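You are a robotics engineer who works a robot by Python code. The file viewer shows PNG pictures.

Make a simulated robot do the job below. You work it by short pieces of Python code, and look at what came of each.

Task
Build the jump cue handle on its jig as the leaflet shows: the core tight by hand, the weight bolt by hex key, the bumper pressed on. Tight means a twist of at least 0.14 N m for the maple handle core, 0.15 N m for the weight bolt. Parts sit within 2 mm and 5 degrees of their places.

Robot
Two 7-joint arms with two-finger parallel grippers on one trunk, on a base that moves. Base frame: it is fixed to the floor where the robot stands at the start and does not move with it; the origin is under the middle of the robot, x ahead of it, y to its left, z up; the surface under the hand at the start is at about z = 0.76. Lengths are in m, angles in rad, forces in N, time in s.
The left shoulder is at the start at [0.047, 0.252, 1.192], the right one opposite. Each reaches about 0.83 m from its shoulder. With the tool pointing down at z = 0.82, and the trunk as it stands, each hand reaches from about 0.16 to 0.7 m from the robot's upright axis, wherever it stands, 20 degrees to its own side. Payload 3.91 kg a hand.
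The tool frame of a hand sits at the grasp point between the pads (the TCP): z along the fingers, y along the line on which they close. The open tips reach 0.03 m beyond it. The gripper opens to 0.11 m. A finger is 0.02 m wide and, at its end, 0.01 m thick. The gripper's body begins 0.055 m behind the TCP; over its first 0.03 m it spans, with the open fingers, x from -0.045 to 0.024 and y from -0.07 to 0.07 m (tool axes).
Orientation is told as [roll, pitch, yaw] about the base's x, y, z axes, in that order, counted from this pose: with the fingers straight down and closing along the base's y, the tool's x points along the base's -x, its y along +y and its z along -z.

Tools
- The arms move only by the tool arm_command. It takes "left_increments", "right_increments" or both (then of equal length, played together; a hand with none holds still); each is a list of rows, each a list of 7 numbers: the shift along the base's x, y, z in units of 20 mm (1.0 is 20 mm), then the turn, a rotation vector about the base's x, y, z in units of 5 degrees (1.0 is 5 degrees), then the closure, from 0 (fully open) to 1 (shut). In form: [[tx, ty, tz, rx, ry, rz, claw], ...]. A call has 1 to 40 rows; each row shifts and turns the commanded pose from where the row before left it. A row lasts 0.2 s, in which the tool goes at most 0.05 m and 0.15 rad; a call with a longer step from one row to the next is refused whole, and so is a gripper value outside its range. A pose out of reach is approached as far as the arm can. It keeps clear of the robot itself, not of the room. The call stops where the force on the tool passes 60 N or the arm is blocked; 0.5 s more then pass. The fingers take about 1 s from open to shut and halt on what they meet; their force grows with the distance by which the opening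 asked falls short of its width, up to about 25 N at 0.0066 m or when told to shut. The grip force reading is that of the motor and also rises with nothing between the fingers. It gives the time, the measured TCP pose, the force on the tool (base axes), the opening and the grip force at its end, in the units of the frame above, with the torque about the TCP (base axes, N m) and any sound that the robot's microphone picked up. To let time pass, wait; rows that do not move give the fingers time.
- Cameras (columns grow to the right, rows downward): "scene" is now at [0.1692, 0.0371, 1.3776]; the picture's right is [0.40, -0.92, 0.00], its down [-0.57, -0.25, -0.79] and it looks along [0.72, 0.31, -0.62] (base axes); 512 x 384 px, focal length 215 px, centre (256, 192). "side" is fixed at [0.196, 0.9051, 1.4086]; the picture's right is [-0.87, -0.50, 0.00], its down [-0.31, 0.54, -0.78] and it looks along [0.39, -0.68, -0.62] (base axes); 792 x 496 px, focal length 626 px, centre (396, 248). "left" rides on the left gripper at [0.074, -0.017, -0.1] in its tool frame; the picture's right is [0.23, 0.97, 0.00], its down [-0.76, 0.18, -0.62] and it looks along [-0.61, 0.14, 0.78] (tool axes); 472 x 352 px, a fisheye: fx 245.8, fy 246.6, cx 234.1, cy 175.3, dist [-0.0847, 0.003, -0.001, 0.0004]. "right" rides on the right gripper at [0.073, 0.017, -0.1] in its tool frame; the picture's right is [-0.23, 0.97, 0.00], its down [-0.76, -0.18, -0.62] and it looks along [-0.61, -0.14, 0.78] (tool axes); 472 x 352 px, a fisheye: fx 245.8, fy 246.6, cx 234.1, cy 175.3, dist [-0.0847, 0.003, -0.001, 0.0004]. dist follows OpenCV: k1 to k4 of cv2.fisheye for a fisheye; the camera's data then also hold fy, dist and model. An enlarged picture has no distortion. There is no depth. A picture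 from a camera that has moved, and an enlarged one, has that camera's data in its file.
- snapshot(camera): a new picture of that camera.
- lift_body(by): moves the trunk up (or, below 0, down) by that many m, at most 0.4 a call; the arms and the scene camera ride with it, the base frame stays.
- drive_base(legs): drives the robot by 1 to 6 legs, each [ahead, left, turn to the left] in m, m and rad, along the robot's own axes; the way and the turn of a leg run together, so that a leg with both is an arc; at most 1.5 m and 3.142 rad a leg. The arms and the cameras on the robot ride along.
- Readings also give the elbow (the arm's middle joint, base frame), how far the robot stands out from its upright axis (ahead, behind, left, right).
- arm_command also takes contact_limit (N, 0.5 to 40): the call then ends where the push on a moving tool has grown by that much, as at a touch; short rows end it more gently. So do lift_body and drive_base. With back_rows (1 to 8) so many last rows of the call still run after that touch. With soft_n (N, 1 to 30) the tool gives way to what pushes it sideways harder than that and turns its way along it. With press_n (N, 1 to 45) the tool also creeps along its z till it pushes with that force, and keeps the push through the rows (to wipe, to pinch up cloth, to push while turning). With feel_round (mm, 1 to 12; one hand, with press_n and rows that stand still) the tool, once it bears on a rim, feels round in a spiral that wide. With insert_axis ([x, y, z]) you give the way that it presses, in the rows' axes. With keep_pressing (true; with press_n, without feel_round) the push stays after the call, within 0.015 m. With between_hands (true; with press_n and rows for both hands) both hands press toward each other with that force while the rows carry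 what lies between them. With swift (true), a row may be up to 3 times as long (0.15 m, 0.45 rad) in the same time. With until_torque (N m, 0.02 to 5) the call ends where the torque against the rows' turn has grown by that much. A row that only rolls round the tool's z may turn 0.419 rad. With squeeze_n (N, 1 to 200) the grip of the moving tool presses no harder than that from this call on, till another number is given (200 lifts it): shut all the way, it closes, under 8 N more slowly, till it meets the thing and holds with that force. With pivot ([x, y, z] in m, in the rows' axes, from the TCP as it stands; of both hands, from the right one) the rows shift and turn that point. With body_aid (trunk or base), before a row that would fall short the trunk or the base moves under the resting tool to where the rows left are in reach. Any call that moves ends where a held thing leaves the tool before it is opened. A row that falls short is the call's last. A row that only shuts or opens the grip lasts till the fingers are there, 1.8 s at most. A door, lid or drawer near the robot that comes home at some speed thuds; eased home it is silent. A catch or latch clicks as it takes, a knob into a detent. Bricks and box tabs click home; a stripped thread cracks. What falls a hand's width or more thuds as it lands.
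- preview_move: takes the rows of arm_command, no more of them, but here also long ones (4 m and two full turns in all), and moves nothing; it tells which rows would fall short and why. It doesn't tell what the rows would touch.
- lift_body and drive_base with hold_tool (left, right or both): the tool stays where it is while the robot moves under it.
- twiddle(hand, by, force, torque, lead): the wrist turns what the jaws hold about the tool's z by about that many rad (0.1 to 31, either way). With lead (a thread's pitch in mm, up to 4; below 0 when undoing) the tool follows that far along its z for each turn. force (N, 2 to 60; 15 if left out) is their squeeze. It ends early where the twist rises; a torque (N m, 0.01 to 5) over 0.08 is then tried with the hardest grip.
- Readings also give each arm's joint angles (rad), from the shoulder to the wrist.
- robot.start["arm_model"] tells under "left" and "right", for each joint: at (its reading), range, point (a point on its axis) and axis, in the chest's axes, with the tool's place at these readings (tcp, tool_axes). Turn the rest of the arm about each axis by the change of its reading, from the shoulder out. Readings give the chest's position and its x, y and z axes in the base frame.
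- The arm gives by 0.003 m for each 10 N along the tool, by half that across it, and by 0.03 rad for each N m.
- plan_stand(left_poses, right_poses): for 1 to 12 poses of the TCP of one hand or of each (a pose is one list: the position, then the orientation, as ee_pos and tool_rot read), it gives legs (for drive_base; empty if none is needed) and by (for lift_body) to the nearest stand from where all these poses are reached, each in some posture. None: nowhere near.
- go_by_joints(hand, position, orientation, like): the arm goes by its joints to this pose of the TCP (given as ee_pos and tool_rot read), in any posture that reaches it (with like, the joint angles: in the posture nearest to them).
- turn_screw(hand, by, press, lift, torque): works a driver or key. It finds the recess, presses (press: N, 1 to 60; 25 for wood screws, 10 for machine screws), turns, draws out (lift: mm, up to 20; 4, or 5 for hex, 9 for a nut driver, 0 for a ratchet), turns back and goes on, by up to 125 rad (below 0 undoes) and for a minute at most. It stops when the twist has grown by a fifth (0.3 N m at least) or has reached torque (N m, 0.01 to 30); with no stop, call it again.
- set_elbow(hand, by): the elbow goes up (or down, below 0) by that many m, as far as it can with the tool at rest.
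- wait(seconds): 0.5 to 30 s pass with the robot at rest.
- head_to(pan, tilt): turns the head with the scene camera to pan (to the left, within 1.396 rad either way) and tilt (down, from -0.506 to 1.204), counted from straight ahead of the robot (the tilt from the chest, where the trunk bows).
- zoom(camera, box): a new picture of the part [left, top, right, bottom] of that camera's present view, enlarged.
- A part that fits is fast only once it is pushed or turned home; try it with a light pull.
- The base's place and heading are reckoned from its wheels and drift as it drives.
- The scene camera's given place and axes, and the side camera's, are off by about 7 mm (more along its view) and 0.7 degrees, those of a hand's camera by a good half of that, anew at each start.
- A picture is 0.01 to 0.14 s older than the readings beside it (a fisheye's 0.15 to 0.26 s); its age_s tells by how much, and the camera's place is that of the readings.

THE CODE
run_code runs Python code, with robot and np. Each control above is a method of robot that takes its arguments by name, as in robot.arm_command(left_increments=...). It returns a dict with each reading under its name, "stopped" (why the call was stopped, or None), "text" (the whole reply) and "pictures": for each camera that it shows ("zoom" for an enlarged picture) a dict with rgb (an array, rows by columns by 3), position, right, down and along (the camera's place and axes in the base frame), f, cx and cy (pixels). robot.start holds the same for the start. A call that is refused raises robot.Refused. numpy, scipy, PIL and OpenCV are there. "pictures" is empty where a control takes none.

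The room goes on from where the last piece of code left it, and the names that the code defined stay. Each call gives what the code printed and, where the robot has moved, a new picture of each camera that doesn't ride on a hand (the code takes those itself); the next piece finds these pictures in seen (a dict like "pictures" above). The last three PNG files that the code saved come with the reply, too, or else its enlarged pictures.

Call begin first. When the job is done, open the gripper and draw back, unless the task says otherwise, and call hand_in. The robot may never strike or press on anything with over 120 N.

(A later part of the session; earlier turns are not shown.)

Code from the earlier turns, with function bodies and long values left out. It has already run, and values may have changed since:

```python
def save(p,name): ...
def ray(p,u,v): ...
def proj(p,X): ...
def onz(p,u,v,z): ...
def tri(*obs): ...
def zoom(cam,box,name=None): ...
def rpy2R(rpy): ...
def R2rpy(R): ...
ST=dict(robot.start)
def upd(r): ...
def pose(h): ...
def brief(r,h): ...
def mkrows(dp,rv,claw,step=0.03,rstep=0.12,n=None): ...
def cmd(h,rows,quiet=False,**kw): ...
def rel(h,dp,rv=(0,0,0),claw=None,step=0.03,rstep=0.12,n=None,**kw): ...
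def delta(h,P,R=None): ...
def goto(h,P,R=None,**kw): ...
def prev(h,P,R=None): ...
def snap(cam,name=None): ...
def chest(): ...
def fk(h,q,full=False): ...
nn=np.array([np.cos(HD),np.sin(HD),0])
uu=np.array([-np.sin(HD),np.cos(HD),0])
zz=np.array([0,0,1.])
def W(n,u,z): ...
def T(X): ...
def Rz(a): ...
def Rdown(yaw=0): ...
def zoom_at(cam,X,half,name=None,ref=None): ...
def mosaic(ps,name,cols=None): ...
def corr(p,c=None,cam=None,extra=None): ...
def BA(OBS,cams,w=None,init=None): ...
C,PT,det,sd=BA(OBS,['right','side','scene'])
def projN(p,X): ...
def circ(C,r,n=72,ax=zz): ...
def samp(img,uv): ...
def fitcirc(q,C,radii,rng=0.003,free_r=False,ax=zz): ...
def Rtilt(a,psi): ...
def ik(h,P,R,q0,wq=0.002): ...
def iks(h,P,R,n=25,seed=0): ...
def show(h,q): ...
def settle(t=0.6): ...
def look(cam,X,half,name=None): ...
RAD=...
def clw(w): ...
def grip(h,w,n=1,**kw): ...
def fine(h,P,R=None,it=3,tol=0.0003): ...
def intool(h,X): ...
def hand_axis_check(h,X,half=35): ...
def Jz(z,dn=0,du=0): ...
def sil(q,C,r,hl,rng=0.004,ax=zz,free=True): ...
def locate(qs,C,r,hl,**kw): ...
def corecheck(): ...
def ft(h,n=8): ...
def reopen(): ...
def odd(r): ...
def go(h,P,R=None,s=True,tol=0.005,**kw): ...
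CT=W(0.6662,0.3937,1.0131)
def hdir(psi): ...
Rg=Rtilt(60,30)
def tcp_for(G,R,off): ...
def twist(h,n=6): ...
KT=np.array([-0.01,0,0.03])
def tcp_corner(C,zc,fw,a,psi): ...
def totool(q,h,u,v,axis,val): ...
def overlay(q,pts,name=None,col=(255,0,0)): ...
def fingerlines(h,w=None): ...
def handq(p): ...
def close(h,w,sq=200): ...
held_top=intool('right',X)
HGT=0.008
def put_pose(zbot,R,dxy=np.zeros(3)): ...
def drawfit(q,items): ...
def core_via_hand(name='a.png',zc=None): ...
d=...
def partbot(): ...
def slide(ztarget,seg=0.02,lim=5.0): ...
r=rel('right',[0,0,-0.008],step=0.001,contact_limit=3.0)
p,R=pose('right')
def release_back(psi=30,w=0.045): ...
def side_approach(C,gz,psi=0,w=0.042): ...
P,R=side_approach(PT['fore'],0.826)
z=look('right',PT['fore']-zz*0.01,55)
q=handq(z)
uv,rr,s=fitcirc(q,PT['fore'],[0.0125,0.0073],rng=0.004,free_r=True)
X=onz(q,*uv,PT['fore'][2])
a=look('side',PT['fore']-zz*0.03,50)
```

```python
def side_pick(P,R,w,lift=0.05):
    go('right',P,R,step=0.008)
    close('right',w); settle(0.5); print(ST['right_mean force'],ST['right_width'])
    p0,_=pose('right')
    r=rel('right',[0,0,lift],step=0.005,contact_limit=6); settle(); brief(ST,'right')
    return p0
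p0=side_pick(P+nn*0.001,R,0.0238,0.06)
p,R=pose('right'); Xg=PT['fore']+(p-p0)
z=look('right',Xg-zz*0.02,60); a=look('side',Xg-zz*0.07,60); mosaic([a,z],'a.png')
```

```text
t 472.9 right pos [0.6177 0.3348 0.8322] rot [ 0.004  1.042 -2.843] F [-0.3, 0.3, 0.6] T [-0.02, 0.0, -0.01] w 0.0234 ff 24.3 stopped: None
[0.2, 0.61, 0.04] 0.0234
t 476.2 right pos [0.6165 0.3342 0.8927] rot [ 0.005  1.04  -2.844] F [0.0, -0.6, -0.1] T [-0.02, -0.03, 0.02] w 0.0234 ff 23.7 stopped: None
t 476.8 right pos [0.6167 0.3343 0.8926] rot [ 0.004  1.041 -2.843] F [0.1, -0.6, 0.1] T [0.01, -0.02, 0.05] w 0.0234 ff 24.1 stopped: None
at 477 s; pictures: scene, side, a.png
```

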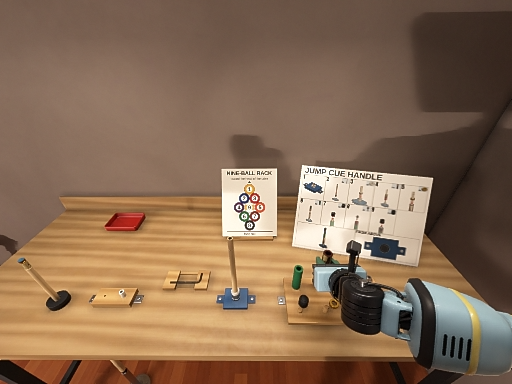

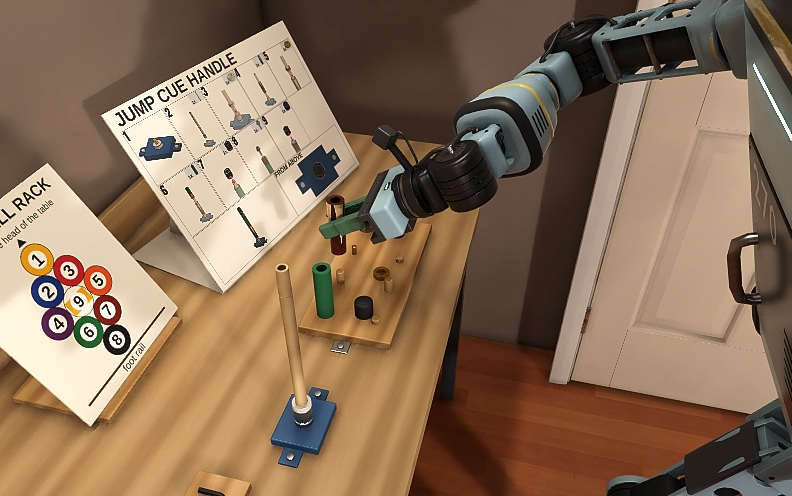

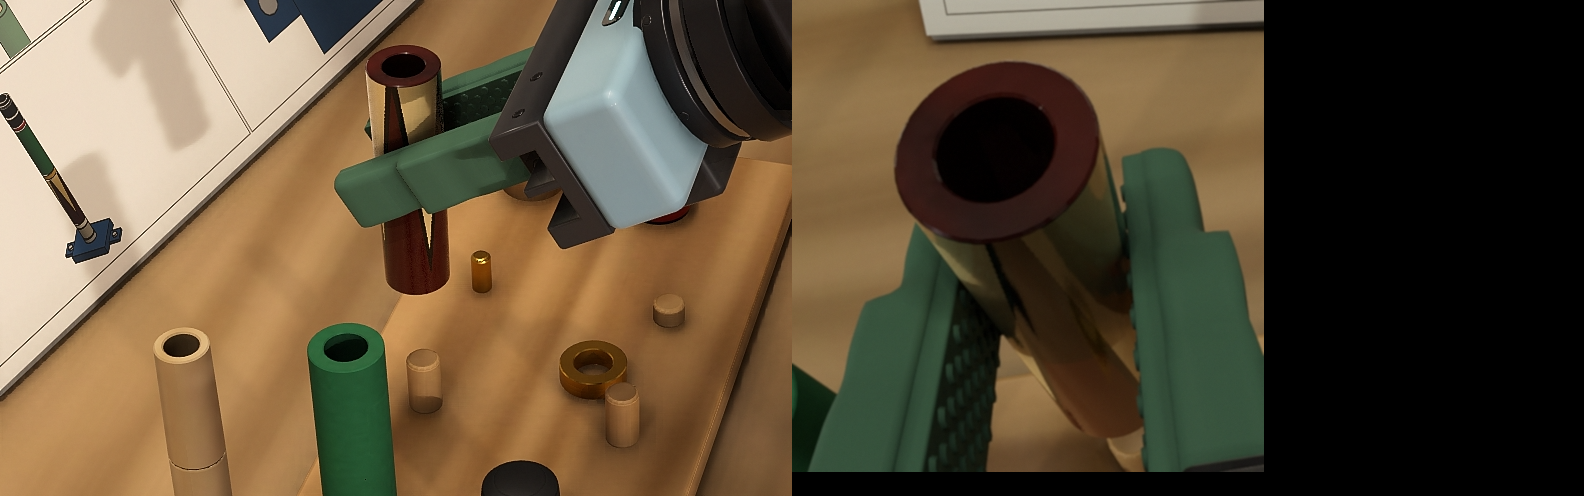

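```python
held_top=intool('right',Xg); held_top[1]=0.0003; HGT=0.0893; print(held_top)
CT2=W(0.6672,0.3940,1.0131)
def put_pose(zbot,R,dxy=np.zeros(3)):
    return np.r_[CT2[:2],zbot+HGT]+dxy-R@held_top
def carry(zb=1.019):
    p,R=pose('right'); dz=max(0,0.89-partbot())
    go('right',p+[0,0,dz+0.001],R,s=False)
    go('right',put_pose(1.04,Rtilt(60,25),W(-0.01,-0.13,0)),Rtilt(60,25),s=False)
    go('right',put_pose(1.04,Rg),Rg,s=False)
    go('right',put_pose(zb,Rg),Rg,step=0.008)
def align(rb,rt=None,zb=(0.008,0.003),zt=None,name='a.png'):
    """offset from the held part's foot to the core's top, from the outlines"""
    p,R=pose('right'); top=p+R@held_top; bot=top-zz*HGT
    a=look('side',bot+zz*min(0.03,HGT/2),48); z=look('right',bot,40); qa=corr(a); qz=handq(z)
    A=[];b=[];lines={0:[],1:[]}
    for i,(q,zc,hc) in enumerate(((qa,0.995,0.005),(qz,None,0.003))):
        Cb=bot+zz*zb[0]; ob,e,r1,s1=sil(q,Cb,rb,zb[1],rng=0.004)
        if i==1: zc=min(bot[2]-0.034,0.99)
        Cc=np.r_[bot[:2],zc]; oc,e2,r2,s2=sil(q,Cc,0.0068,hc,rng=0.005)
        A.append(e[:2]); b.append(oc-ob); print(['side','hand'][i],'part %.2f (d %.1f, %.1f) core %.2f (d %.1f, %.1f)'%(ob*1e3,r1*2e3,s1,oc*1e3,r2*2e3,s2))
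        for C_,o,r_,hl in((Cb,ob,r1,zb[1]),(Cc,oc,r2,hc)):
            for sg in(-1,1): lines[i].append([C_+e*(o+sg*r_)-zz*hl,C_+e*(o+sg*r_)+zz*hl])
        if i==0 and rt:
            Ct=top-zz*0.005; ot,e,r3,s3=sil(q,Ct,rt,0.003,rng=0.004); print(' top %.2f (d %.1f) lean %.4f'%(ot*1e3,r3*2e3,(ot-ob)/(Ct-Cb)[2]),'e',T(e))
            for sg in(-1,1): lines[0].append([Ct+e*(ot+sg*r3)-zz*0.003,Ct+e*(ot+sg*r3)+zz*0.003])
    d=np.r_[np.linalg.solve(np.array(A),np.array(b)),0]; print('move',T(d)*1000,'gap %.1f'%((bot[2]-CT[2])*1e3))
    mosaic([overlay(qa,lines[0]),overlay(qz,lines[1])],name); return d
carry(); print(ST['right_joint angles'],T(np.array(ST['right_elbow'])))
d=align(0.0114,0.0124)
```

```text
[ 0.0297  0.0003 -0.0067]
[1.728, 0.328, -1.424, 1.937, 0.483, -1.222, -1.965] [0.4917 0.0028 1.133 ]
side part -3.05 (d 22.1, 3.3) core -0.00 (d 13.5, 3.3)
 top -2.55 (d 24.8) lean 0.0066 e [-0.8943 -0.4475  0.    ]
hand part 1.65 (d 23.8, 1.1) core 2.10 (d 15.0, 0.8)
move [-1.9371 -2.9445  0.    ] gap 4.0
at 482 s; pictures: scene, side, a.png
```

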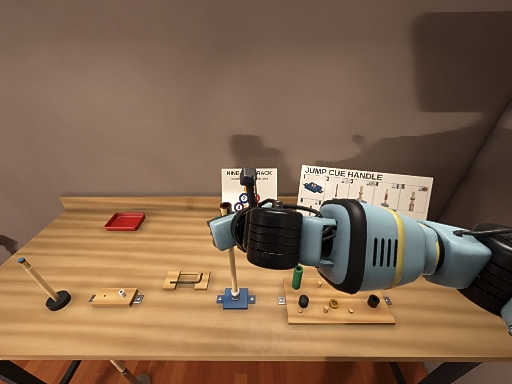

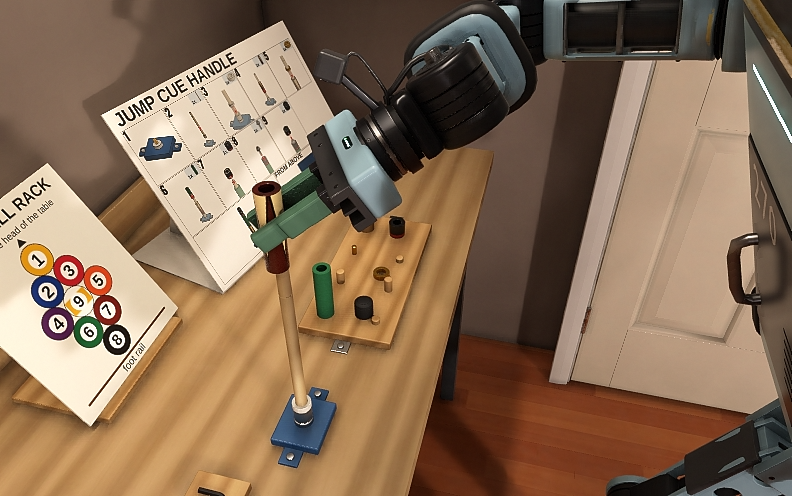

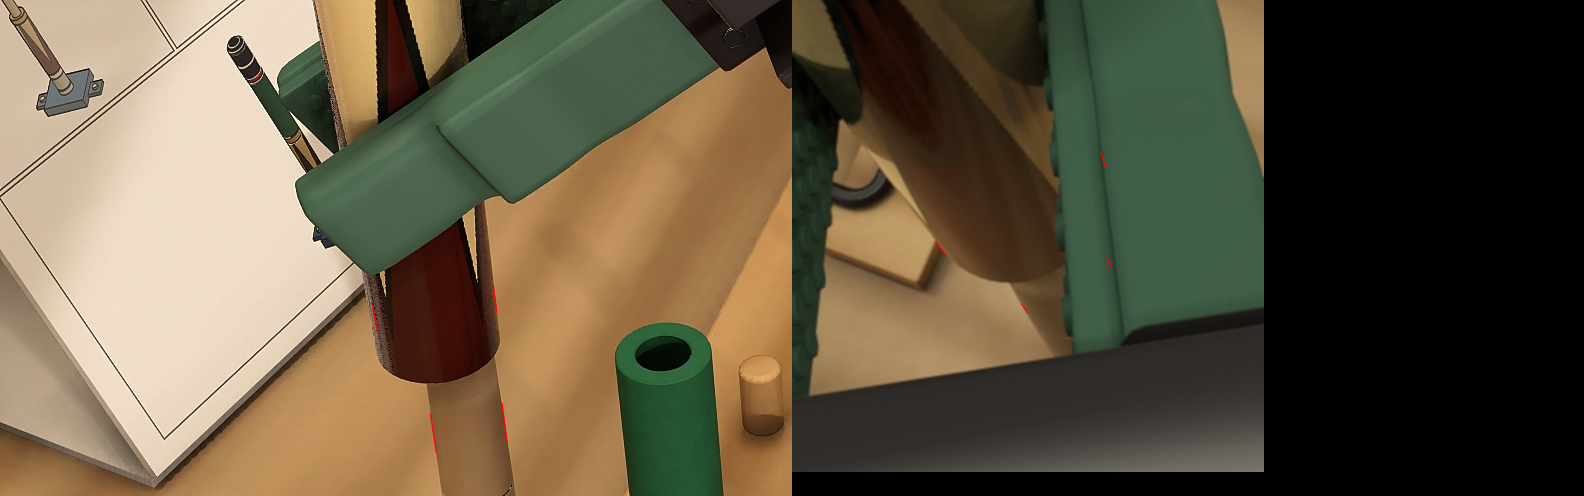

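```python
held_top=held_top+Rg.T@(hdir(30)*0.002)
go('right',put_pose(1.03,Rg),Rg,s=False)
for ps in (55,80):
    R_=Rtilt(60,ps); go('right',put_pose(1.03,R_),R_,s=False,rstep=0.08)
Rh=Rtilt(60,80)
go('right',put_pose(1.020,Rh),Rh,step=0.005); print(ST['right_joint angles'],T(np.array(ST['right_elbow'])))
def align(rb,rt=None,zb=(0.007,0.003),name='a.png',rc=0.0068,zc=0.992):
    p,R=pose('right'); top=p+R@held_top; bot=top-zz*HGT
    a=look('side',bot+zz*min(0.028,HGT/2),62 if HGT>0.05 else 42); z=look('scene',bot+zz*min(0.028,HGT/2),32); qa=corr(a); qz=corr(z)
    A=[];b=[];lines={0:[],1:[]}
    for i,q in enumerate((qa,qz)):
        Cb=bot+zz*zb[0]; ob,e,r1,s1=sil(q,Cb,rb,zb[1],rng=0.005,free=False)
        Cc=np.r_[bot[:2],zc]; oc,e2,r2,s2=sil(q,Cc,rc,0.005,rng=0.005,free=False)
        A.append(e[:2]); b.append(oc-ob); print(['side','scene'][i],'part %.2f (%.1f) core %.2f (%.1f)'%(ob*1e3,s1,oc*1e3,s2))
        for C_,o,r_,hl in((Cb,ob,r1,zb[1]),(Cc,oc,r2,0.005)):
            for sg in(-1,1): lines[i].append([C_+e*(o+sg*r_)-zz*hl,C_+e*(o+sg*r_)+zz*hl])
        if rt:
            Ct=top-zz*0.005; ot,e,r3,s3=sil(q,Ct,rt,0.003,rng=0.005,free=False); print('  top %.2f (%.1f) lean %.4f'%(ot*1e3,s3,(ot-ob)/(Ct-Cb)[2]),'e',T(e))
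            for sg in(-1,1): lines[i].append([Ct+e*(ot+sg*r3)-zz*0.003,Ct+e*(ot+sg*r3)+zz*0.003])
    d=np.r_[np.linalg.solve(np.array(A),np.array(b)),0]; print('move',T(d)*1000,'gap %.1f'%((bot[2]-CT[2])*1e3))
    mosaic([overlay(qa,lines[0],col=(0,255,255)),overlay(qz,lines[1],col=(0,255,255))],name); return d
d=align(0.0114,0.0124)
```

```text
[2.204, 0.415, -2.026, 1.627, -0.426, 0.312, -1.012] [ 0.4798 -0.0261  1.2708]
side part 0.50 (2.4) core 0.80 (3.3)
  top 0.05 (3.2) lean -0.0058 e [-0.8935 -0.449   0.    ]
scene part -0.40 (8.5) core 0.85 (2.9)
  top -0.35 (5.2) lean 0.0006 e [ 0.1597 -0.9872  0.    ]
move [ 0.278  -1.2213  0.    ] gap 5.4
at 490 s; pictures: scene, side, a.png
```

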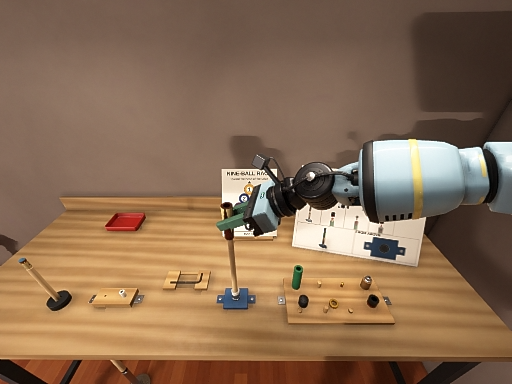

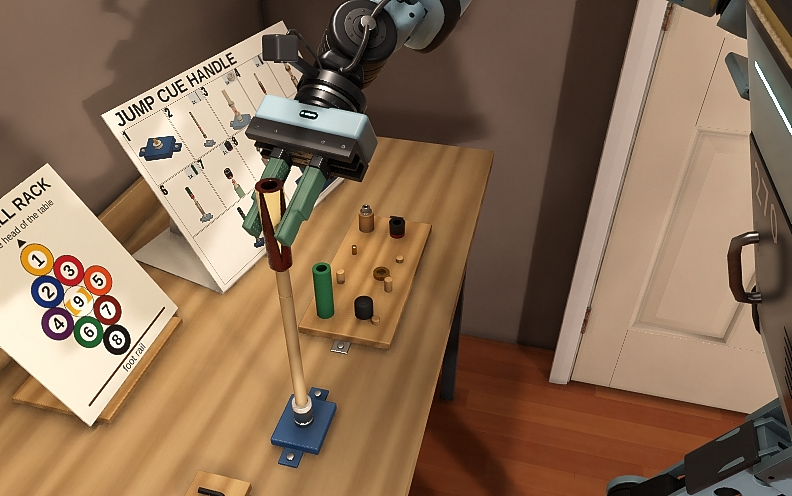

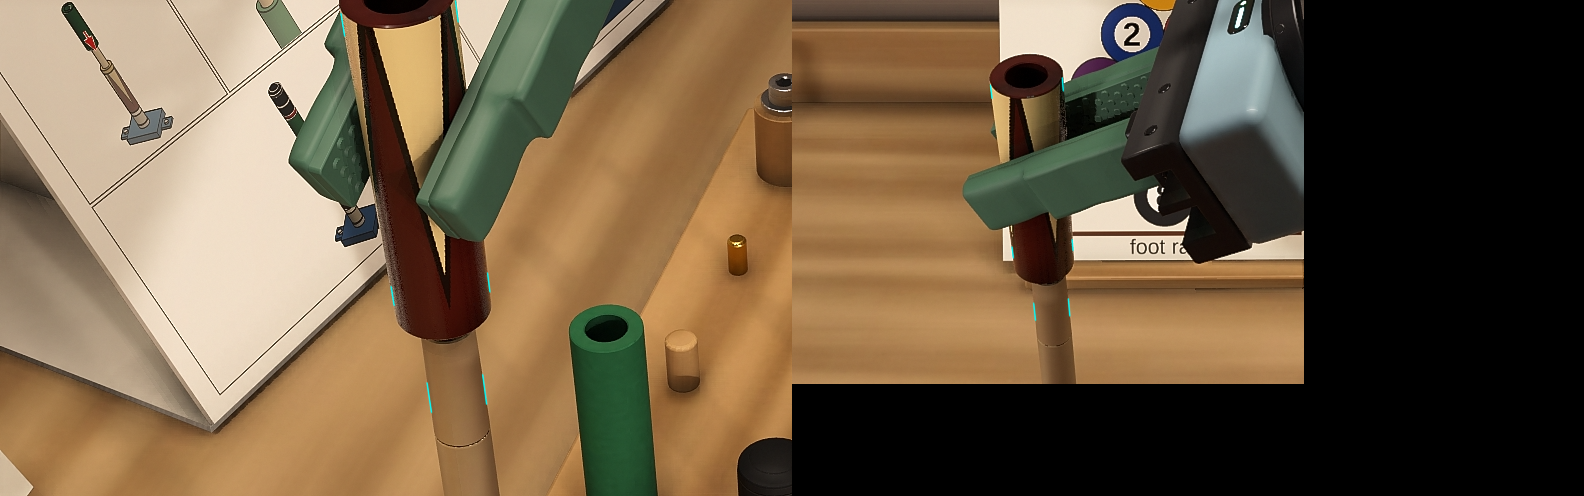

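```python
rel('right',d+[0,0,-0.003],quiet=True,n=2); settle()
for i in range(5):
    d=align(0.0114)
    if np.linalg.norm(d)<0.00045: break
    rel('right',d*0.7,quiet=True); settle()
r=rel('right',[0,0,-0.016],step=0.001,contact_limit=2.5); settle(); brief(ST,'right'); print(partbot(),ST['right_mean force'])
d=align(0.0114,0.0124,zc=0.975)
```

```text
side part 0.25 (2.3) core 0.05 (3.2)
scene part 0.45 (6.5) core 0.65 (3.1)
move [ 0.3008 -0.1541  0.    ] gap 1.9
t 495.1 right pos [0.5246 0.5594 1.0603] rot [ 0.001  1.045 -1.454] F [-0.2, -0.4, -0.8] T [-0.02, -0.02, 0.01] w 0.0234 ff 24.2 stopped: None
t 495.7 right pos [0.5245 0.5594 1.0604] rot [ 0.001  1.045 -1.454] F [-0.1, 0.3, -1.3] T [-0.03, -0.02, 0.0] w 0.0234 ff 24.4 stopped: None
1.0001891132426497 [-0.4, -0.12, -0.15]
side part -0.20 (3.5) core 0.45 (2.7)
  top -0.60 (3.5) lean -0.0052 e [-0.8939 -0.4482  0.    ]
scene part 0.35 (3.5) core 0.55 (3.0)
  top 0.30 (4.7) lean -0.0006 e [ 0.1589 -0.9873  0.    ]
move [-0.5788 -0.2958  0.    ] gap -12.9
at 496 s; pictures: scene, side, a.png
```

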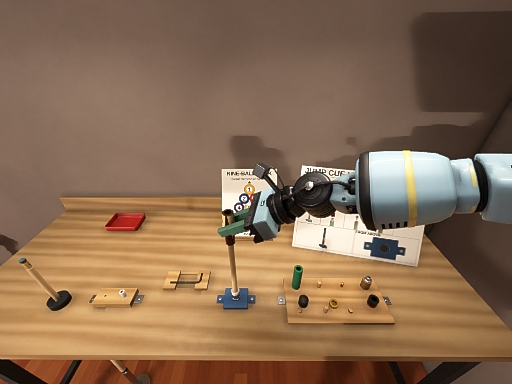

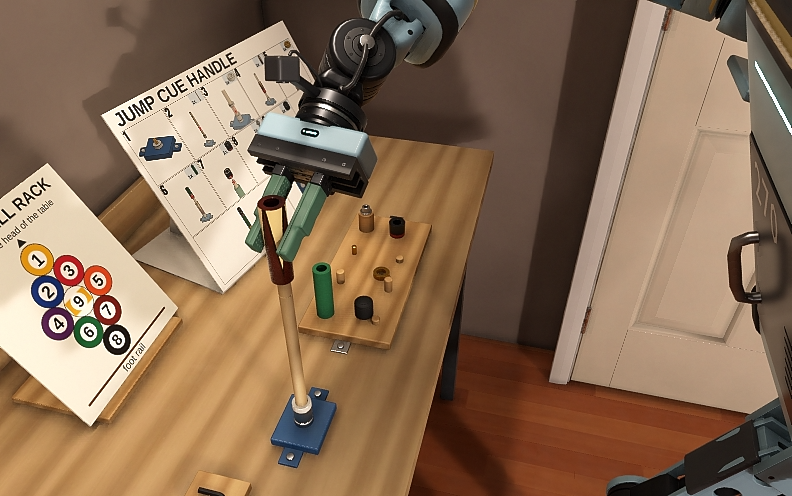

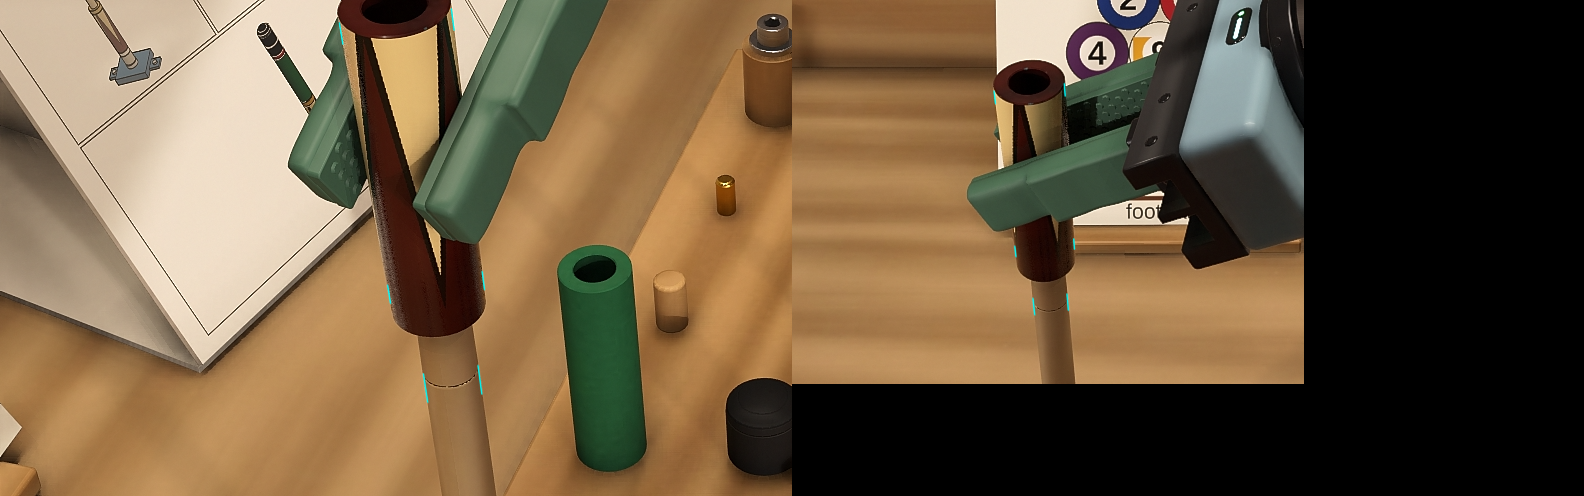

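```python
rel('right',d*0.6,quiet=True)
def slide(ztarget,seg=0.02,lim=5.0):
    stops=0
    while partbot()>ztarget+0.006:
        dz=min(seg,partbot()-ztarget-0.004)
        r=rel('right',[0,0,-dz],step=0.004,contact_limit=lim,quiet=True); r2=settle(0.5); F=np.array(r2['right_mean force']); Tq=np.array(r2['right_ft_torque'])
        print('bot %.4f'%partbot(),T(pose('right')[0]),'F',np.round(T(F),1),'T',np.round(T(Tq),2),'stop' if r['stopped'] else '',ST['right_width'],[l for l in odd(r) if 'force on the tool changed' not in l])
        if np.hypot(*F[:2])>0.8 or np.hypot(*Tq[:2])>0.08: rel('right',F*[1,1,0]*0.00018,Tq*[1,1,0]*0.03*(np.hypot(*Tq[:2])>0.08),quiet=True)
        if r['stopped']:
            stops+=1
            if stops>=4 or partbot()<ztarget+0.006: break
slide(0.806)
print(ST['right_joint angles'],T(np.array(ST['right_elbow'])))
r=rel('right',[0,0,-0.010],step=0.001,contact_limit=3.5); settle(); print(partbot(),ST['right_mean force'])
z=look('scene',Jz(0.82),32); a=look('side',Jz(0.81),42); mosaic([a,z],'a.png')
```

```text
bot 0.9801 [0.6628 0.384  1.0403] F [-0.2 -0.1 -0.2] T [-0.03  0.02  0.  ]  0.0234 []
bot 0.9607 [0.6634 0.3829 1.0209] F [-0.2  0.5 -0.2] T [-0.   -0.01 -0.05]  0.0234 []
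bot 0.9396 [0.6649 0.3823 0.9998] F [0.7 0.1 0.2] T [0.03 0.   0.  ]  0.0234 []
bot 0.9197 [0.6639 0.3825 0.9799] F [ 0.2  0.3 -0.3] T [-0.    0.02  0.02]  0.0234 []
bot 0.8997 [0.664  0.3822 0.9599] F [-0.1  0.1 -0.1] T [0.01 0.01 0.01]  0.0234 []
bot 0.8787 [0.6636 0.3834 0.9389] F [-0.5 -0.7 -0.3] T [0.02 0.01 0.  ]  0.0234 []
bot 0.8603 [0.6633 0.3826 0.9205] F [ 0.2  0.1 -0.6] T [-0.   -0.01  0.02]  0.0234 []
bot 0.8398 [0.6635 0.3829 0.9   ] F [-0.3  1.9  0.6] T [ 0.03 -0.02  0.02]  0.0234 []
bot 0.8198 [0.664  0.3833 0.88  ] F [-0.1  0.  -0.4] T [ 0.03 -0.06  0.  ]  0.0234 []
bot 0.8098 [0.6636 0.3828 0.87  ] F [ 0.1 -0.1 -0.1] T [-0.02 -0.01  0.01]  0.0234 []
[1.648, 0.365, -1.869, 1.363, -0.583, 0.288, -1.321] [ 0.4749 -0.0086  1.1012]
t 517.5 right pos [0.5239 0.5585 0.8667] rot [ 0.003  1.046 -1.454] F [-0.2, 0.1, 0.2] T [0.03, -0.02, 0.01] w 0.0234 ff 24.4 stopped: stopped in row 8 (right hand): the force on the tool changed by as much as was asked; the commanded pose now lies on the row's line, as far along as the tool got
0.8065002273127675 [-0.06, -0.09, 0.78]
at 518 s; pictures: scene, side, a.png
```

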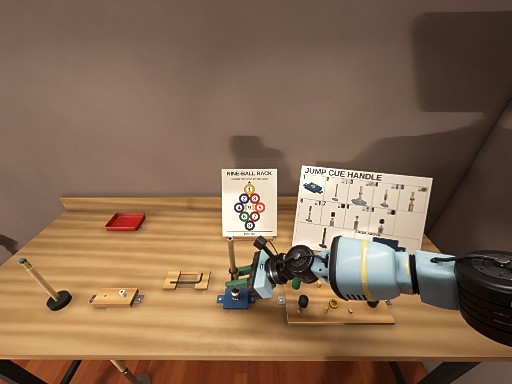

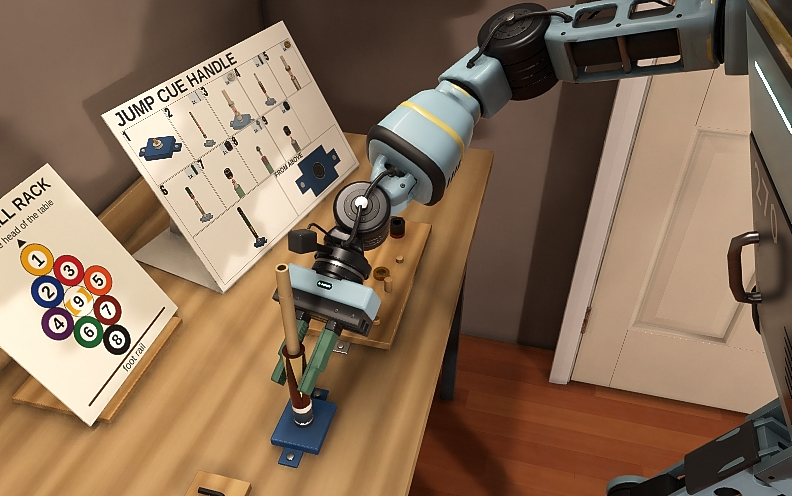

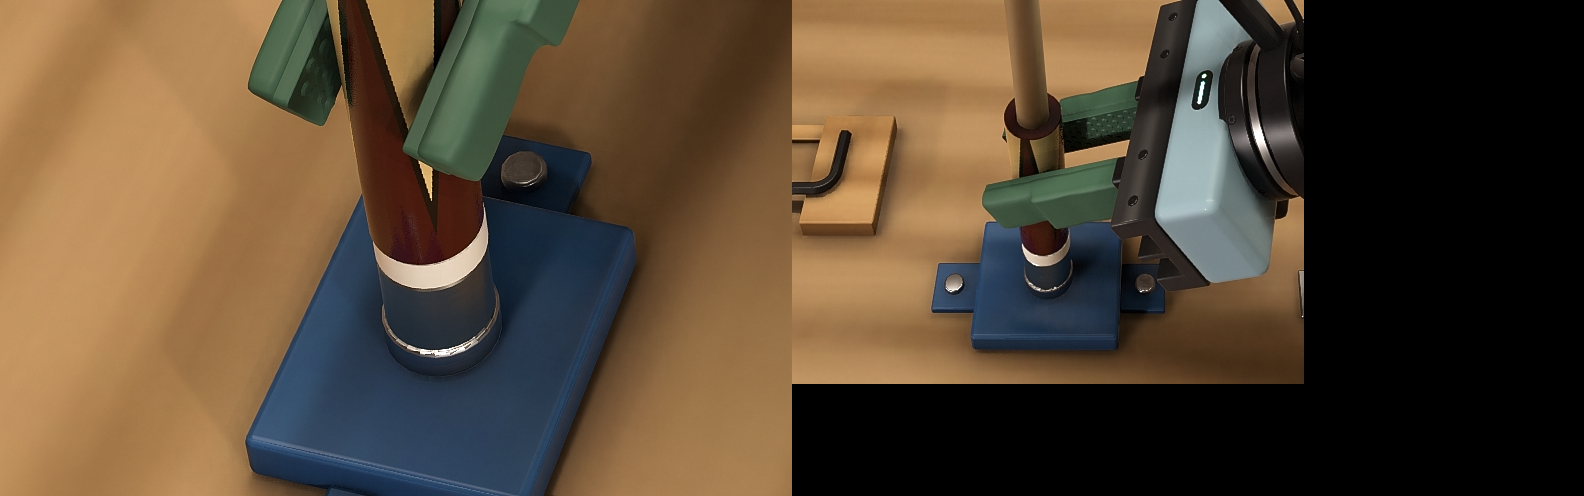

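```python
grip('right',0.045); settle(0.5)
p,R=pose('right'); go('right',p+[0,0,0.06],R,step=0.015,s=False); go('right',p+[0,0,0.08]-hdir(80)*0.06,R,s=False)
go('right',W(0.61,0.27,0.95),Rtilt(60,45),s=False)
Xb=PT['br']+nn*0.0025-uu*0.001
P,R=tcp_corner(Xb,0.774,0.0035,60,28)
go('right',P+[0,0,0.14],R,s=False,claw=clw(0.033))
go('right',P+[0,0,0.027],R,step=0.02)
print(ST['right_joint angles'],T(np.array(ST['right_elbow'])))
z=look('right',Xb,60); q=handq(z); uv,rr,s=fitcirc(q,Xb,RAD['br'],rng=0.004,free_r=True); X=onz(q,*uv,Xb[2]); print(T(X),rr*2000,s,T(Xb))
a=look('side',Xb,45); mosaic([a,drawfit(q,[(X,0.01265)])],'a.png')
```

```text
t 518.6 right pos [0.5239 0.5585 0.8668] rot [ 0.001  1.046 -1.454] F [0.7, 0.4, -0.4] T [-0.01, 0.03, 0.03] w 0.0455 ff 0.1 stopped: None
[1.566, 0.986, -2.042, 1.908, -0.508, -0.562, -1.223] [ 0.3618 -0.1804  1.1088]
[0.6435 0.1151 0.7797] [24.9118 15.0593] 2.0476011549388544 [0.6432 0.1131 0.7797]
at 527 s; pictures: scene, side, a.png
```

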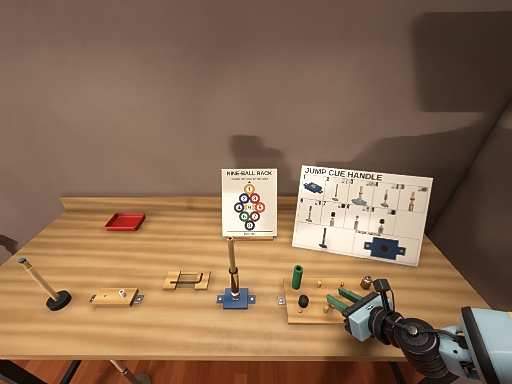

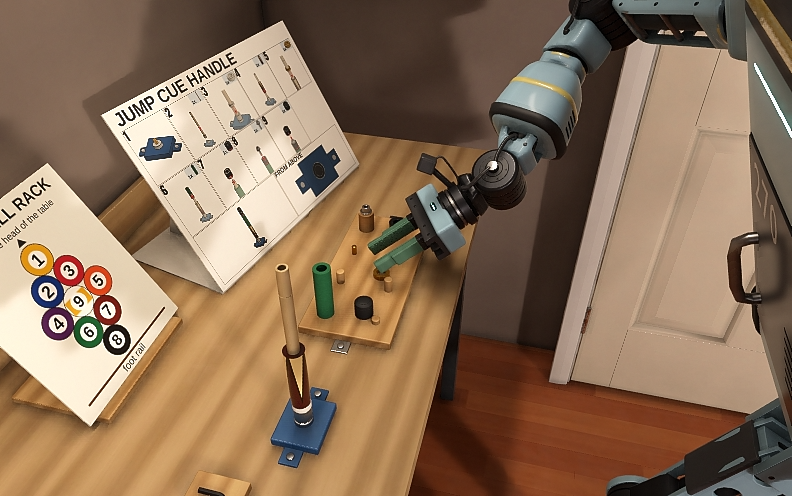

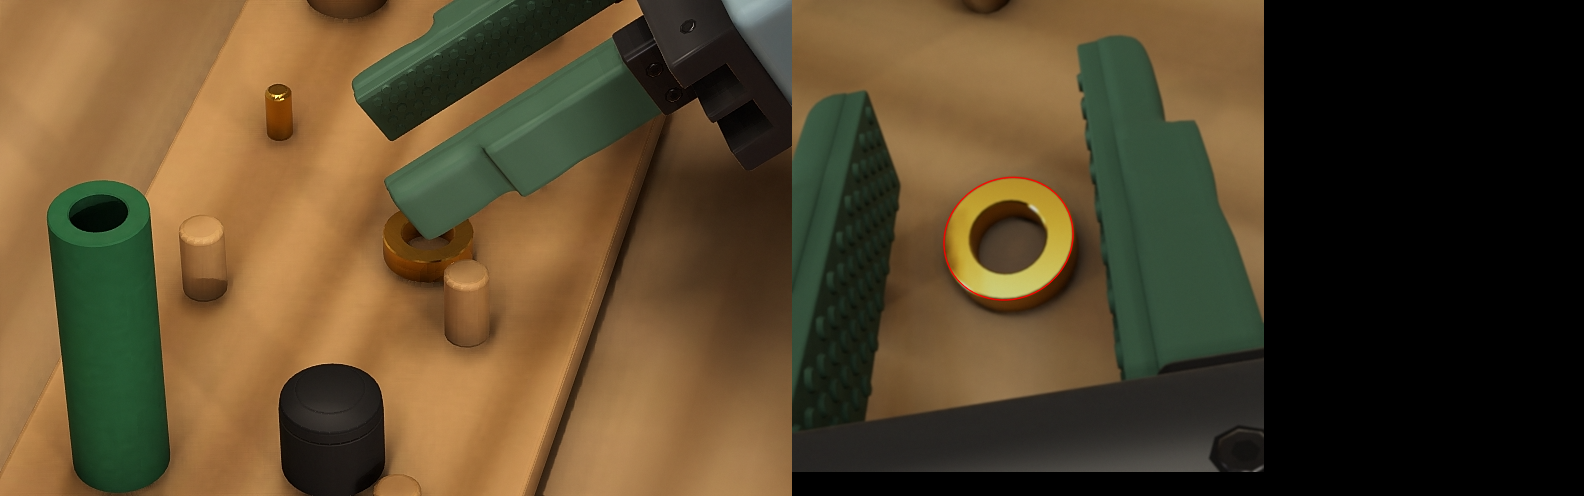

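```python
Xb=X.copy(); P,R=tcp_corner(Xb,0.774,0.0035,60,28); P=P+R[:,1]*0.0005
go('right',P+[0,0,0.022],R)
r=rel('right',[0,0,-0.028],step=0.0012,contact_limit=2.5); settle(); p,R=pose('right'); print('corner',T(p+R@KT))
z=look('right',Xb,60); a=look('side',Xb,45); mosaic([a,z],'a.png')
```

```text
t 533.0 right pos [0.5727 0.2826 0.7978] rot [ 0.006  1.047 -2.358] F [-0.3, -0.6, -0.4] T [0.0, 0.02, -0.02] w 0.0335 ff 0.0 stopped: stopped in row 21 (right hand): the force on the tool changed by as much as was asked; the commanded pose now lies on the row's line, as far along as the tool got
corner [0.6486 0.1143 0.7741]
at 534 s; pictures: scene, side, a.png
```

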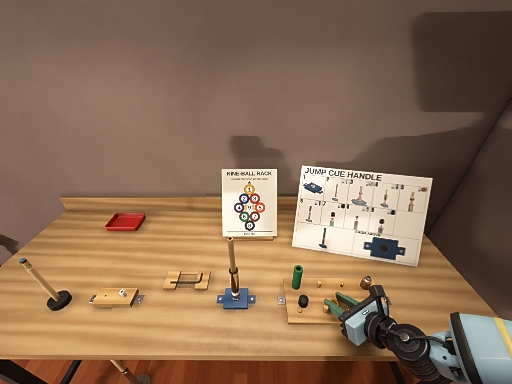

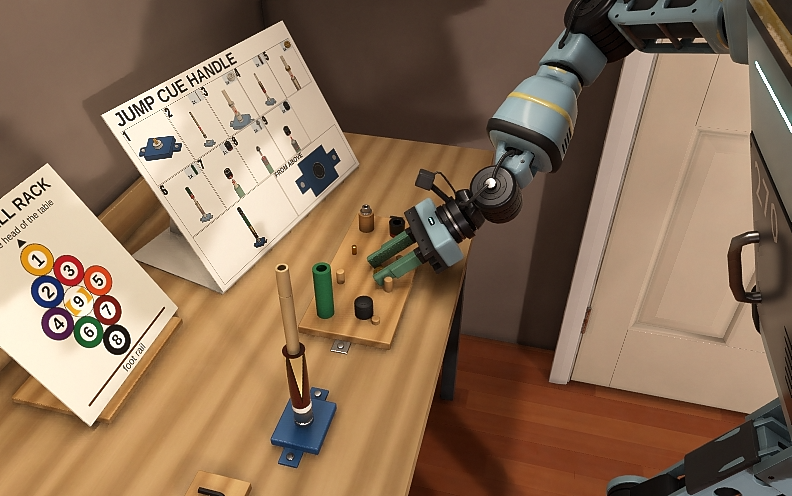

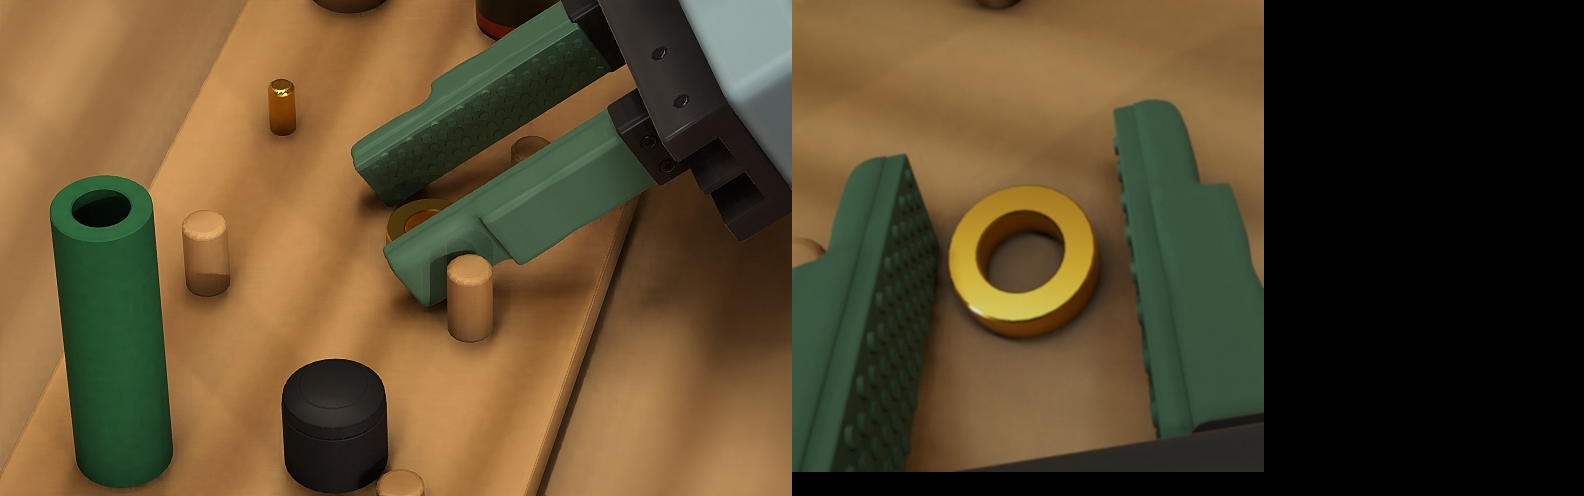

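```python
p,R=pose('right'); rel('right',np.array([0,0,0.0008])-R[:,1]*0.001,quiet=True); settle()
close('right',0.0245)
p,R=pose('right'); zk_=(p+R@KT)[2]
rel('right',[0,0,0.035],step=0.006); settle(); brief(ST,'right')
p,R=pose('right'); Xg=p+R@KT+np.array([0,0,0.0056])-hdir(28)*0.004
z=look('right',Xg,45); q=handq(z); uv,rr,s=fitcirc(q,Xg,[0.0125,0.0075],rng=0.005,free_r=True); X=onz(q,*uv,Xg[2]); print(intool('right',X),rr*2000,s)
held_top=intool('right',X); HGT=0.008; save(z,'b.png')
assert ST['right_width']>0.02
CT2=W(0.668,0.394,1.0131)
carry(1.020); d=core_via_hand()
```

```text
t 537.1 right pos [0.572  0.2839 0.7984] rot [ 0.007  1.046 -2.356] F [-0.1, 0.2, 0.5] T [0.01, -0.05, 0.02] w 0.024 ff 24.4 stopped: None
t 538.6 right pos [0.5714 0.2849 0.8324] rot [ 0.006  1.043 -2.357] F [0.2, -0.4, 0.1] T [0.0, -0.02, -0.02] w 0.024 ff 24.2 stopped: None
t 539.2 right pos [0.5716 0.2848 0.8325] rot [ 0.007  1.047 -2.355] F [1.0, -0.4, -0.3] T [0.01, 0.03, 0.0] w 0.024 ff 24.4 stopped: None
[-0.0071  0.0005  0.0238] [24.7797 15.3957] 1.9326994105851922
core - part: fwd 0.1 lat 0.6 gap 5.8 score 1.07
at 545 s; pictures: scene, side, b.png, a.png
```

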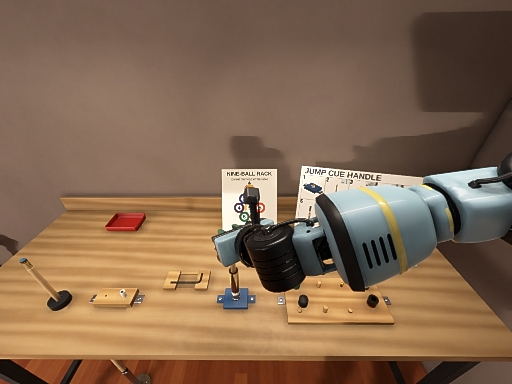

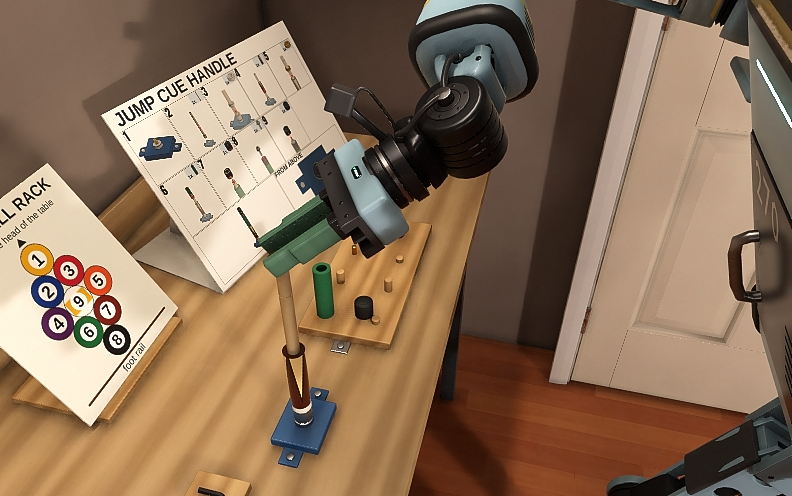

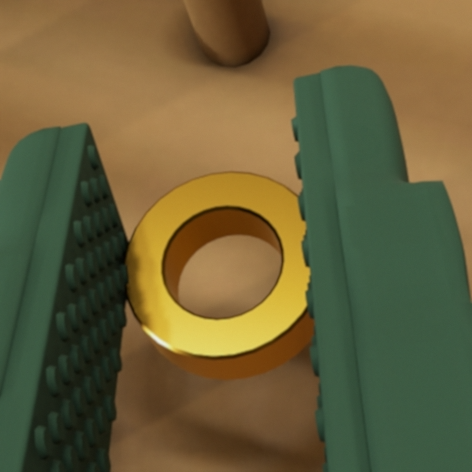

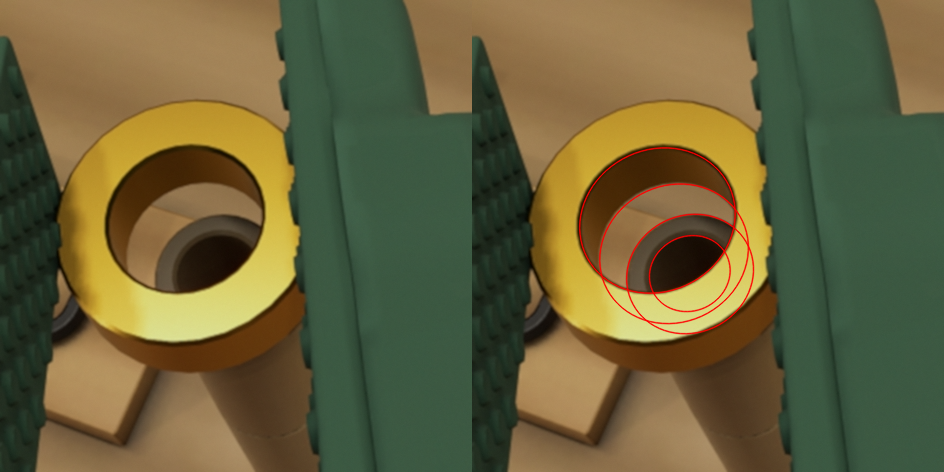

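```python
r=rel('right',d*0.8+[0,0,-0.004],n=4,contact_limit=2.5); settle(); d=core_via_hand('b.png')
assert not r['stopped']
rel('right',d*0.6,quiet=True)
r=rel('right',[0,0,-0.013],step=0.001,contact_limit=2.5); settle(); d=core_via_hand('b.png')
assert not r['stopped']
slide(0.8955)
r=rel('right',[0,0,-0.010],step=0.001,contact_limit=3.0); settle(); print(partbot(),ST['right_mean force'])
p,R=pose('right'); z=look('right',p+R@held_top-zz*HGT,45); a=look('side',Jz(0.90),42); mosaic([a,z],'a.png')
```

```text
t 546.6 right pos [0.5146 0.5587 1.0413] rot [-0.005  1.049 -2.33 ] F [0.1, -0.1, -0.2] T [0.02, 0.02, 0.0] w 0.024 ff 24.4 stopped: None
core - part: fwd -0.8 lat -0.0 gap 2.2 score 0.99
t 550.5 right pos [0.514  0.5599 1.0297] rot [-0.005  1.049 -2.33 ] F [-0.5, 0.5, 0.6] T [-0.01, 0.02, -0.02] w 0.024 ff 25.0 stopped: None
core - part: fwd 0.7 lat 0.1 gap -9.4 score 1.56
bot 0.9829 [0.6532 0.3859 1.0089] F [0.7 0.4 0.1] T [ 0.08 -0.02 -0.02]  0.024 []
bot 0.9620 [0.6531 0.3855 0.9881] F [ 0.3 -0.4 -0.2] T [-0.    0.03 -0.01]  0.024 []
bot 0.9428 [0.6535 0.386  0.9689] F [ 0.1 -0.4 -0.2] T [0.   0.   0.01]  0.024 []
bot 0.9220 [0.6534 0.3849 0.9481] F [-0.4 -1.8 -0. ] T [-0.05  0.03 -0.02]  0.024 []
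bot 0.9025 [0.6529 0.3864 0.9286] F [ 0.5 -0.3 -0.3] T [-0.    0.02 -0.01]  0.024 []
bot 0.8984 [0.6536 0.3848 0.9245] F [ 0.3 -0.1 -0.2] T [-0.01  0.01  0.  ]  0.024 []
t 564.0 right pos [0.513  0.5576 0.9221] rot [-0.004  1.047 -2.329] F [0.2, 1.2, 0.5] T [-0.01, -0.03, -0.01] w 0.024 ff 24.2 stopped: stopped in row 5 (right hand): the force on the tool changed by as much as was asked; the commanded pose now lies on the row's line, as far along as the tool got
0.8960330836770893 [0.16, 0.16, 0.22]
at 565 s; pictures: scene, side, b.png, a.png
```

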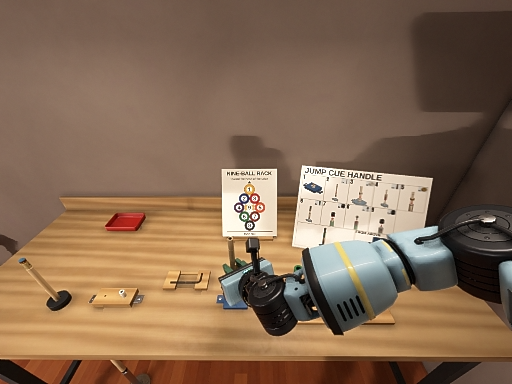

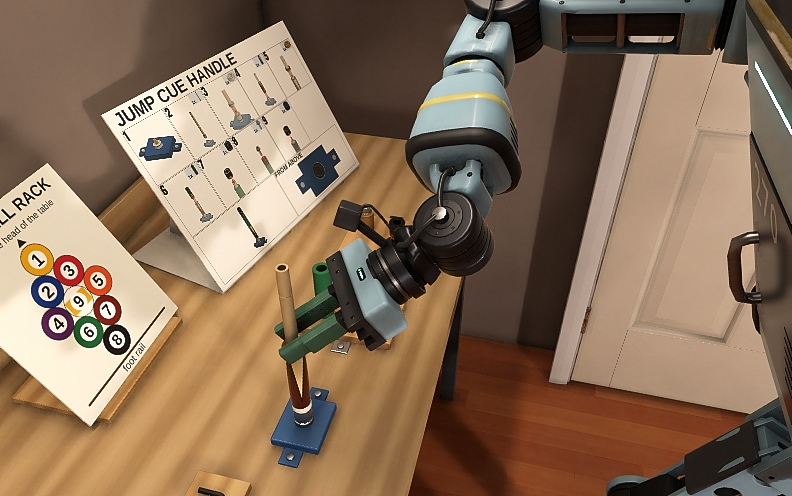

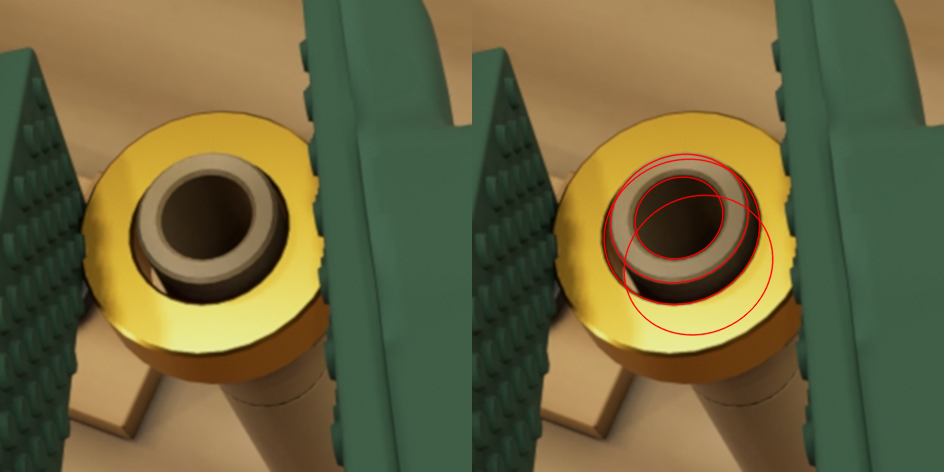

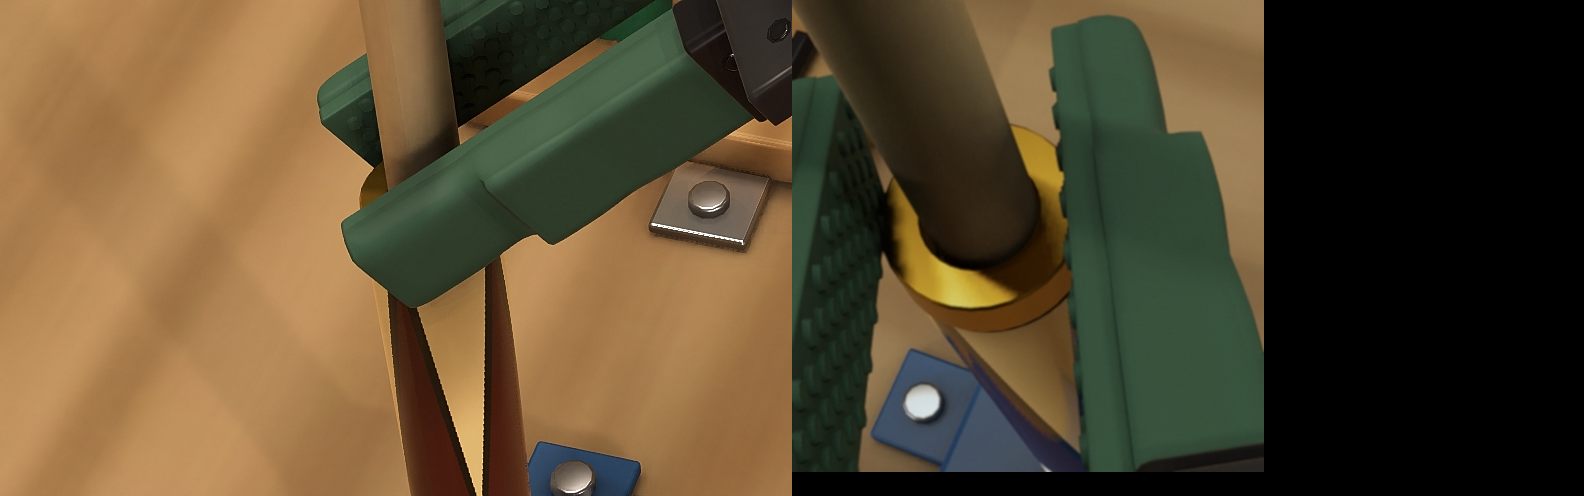

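```python
release_back()
a=look('side',Jz(0.89),42); save(a,'b.png')
go('right',W(0.59,0.30,0.96),Rtilt(60,20),s=False)
P,R=side_approach(PT['grn'],0.828,psi=10)
z=look('right',PT['grn']-zz*0.01,55); q=handq(z); uv,rr,s=fitcirc(q,PT['grn']+hdir(10)*0.004,[0.0127,0.0073],rng=0.004,free_r=True); X=onz(q,*uv,PT['grn'][2]); print(T(X),rr*2000,s,T(PT['grn']))
lat=(X-PT['grn'])@R[:,1]; print(lat); assert abs(lat)<0.003
p0=side_pick(P+nn*0.001+R[:,1]*lat*0.5,R,0.0245,0.06)
p,R=pose('right'); Xg=PT['grn']+(p-p0)
z=look('right',Xg-zz*0.02,60); a=look('side',Xg-zz*0.07,60); mosaic([a,z],'a.png')
```

```text
t 565.1 right pos [0.513  0.5576 0.9221] rot [-0.004  1.047 -2.331] F [-0.3, 0.0, -0.2] T [0.0, 0.01, 0.01] w 0.0448 ff 0.0 stopped: None
[0.7036 0.2121 0.8563] [25.5784 14.4278] 1.8282273997998857 [0.6985 0.2124 0.8563]
0.0012231113482634342
t 575.9 right pos [0.5993 0.4008 0.835 ] rot [-0.001  1.045 -2.671] F [0.2, -1.4, -0.4] T [0.01, 0.0, 0.03] w 0.0239 ff 25.0 stopped: None
[0.13, 0.07, 0.05] 0.0239
t 579.2 right pos [0.5999 0.3998 0.8955] rot [ 0.001  1.045 -2.671] F [0.3, -0.2, -0.6] T [0.02, 0.0, -0.02] w 0.0239 ff 24.7 stopped: None
t 579.8 right pos [0.6    0.3997 0.8953] rot [-0.001  1.045 -2.671] F [-0.6, 0.7, 0.1] T [-0.01, -0.02, -0.02] w 0.0239 ff 24.5 stopped: None
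at 580 s; pictures: scene, side, b.png, a.png
```

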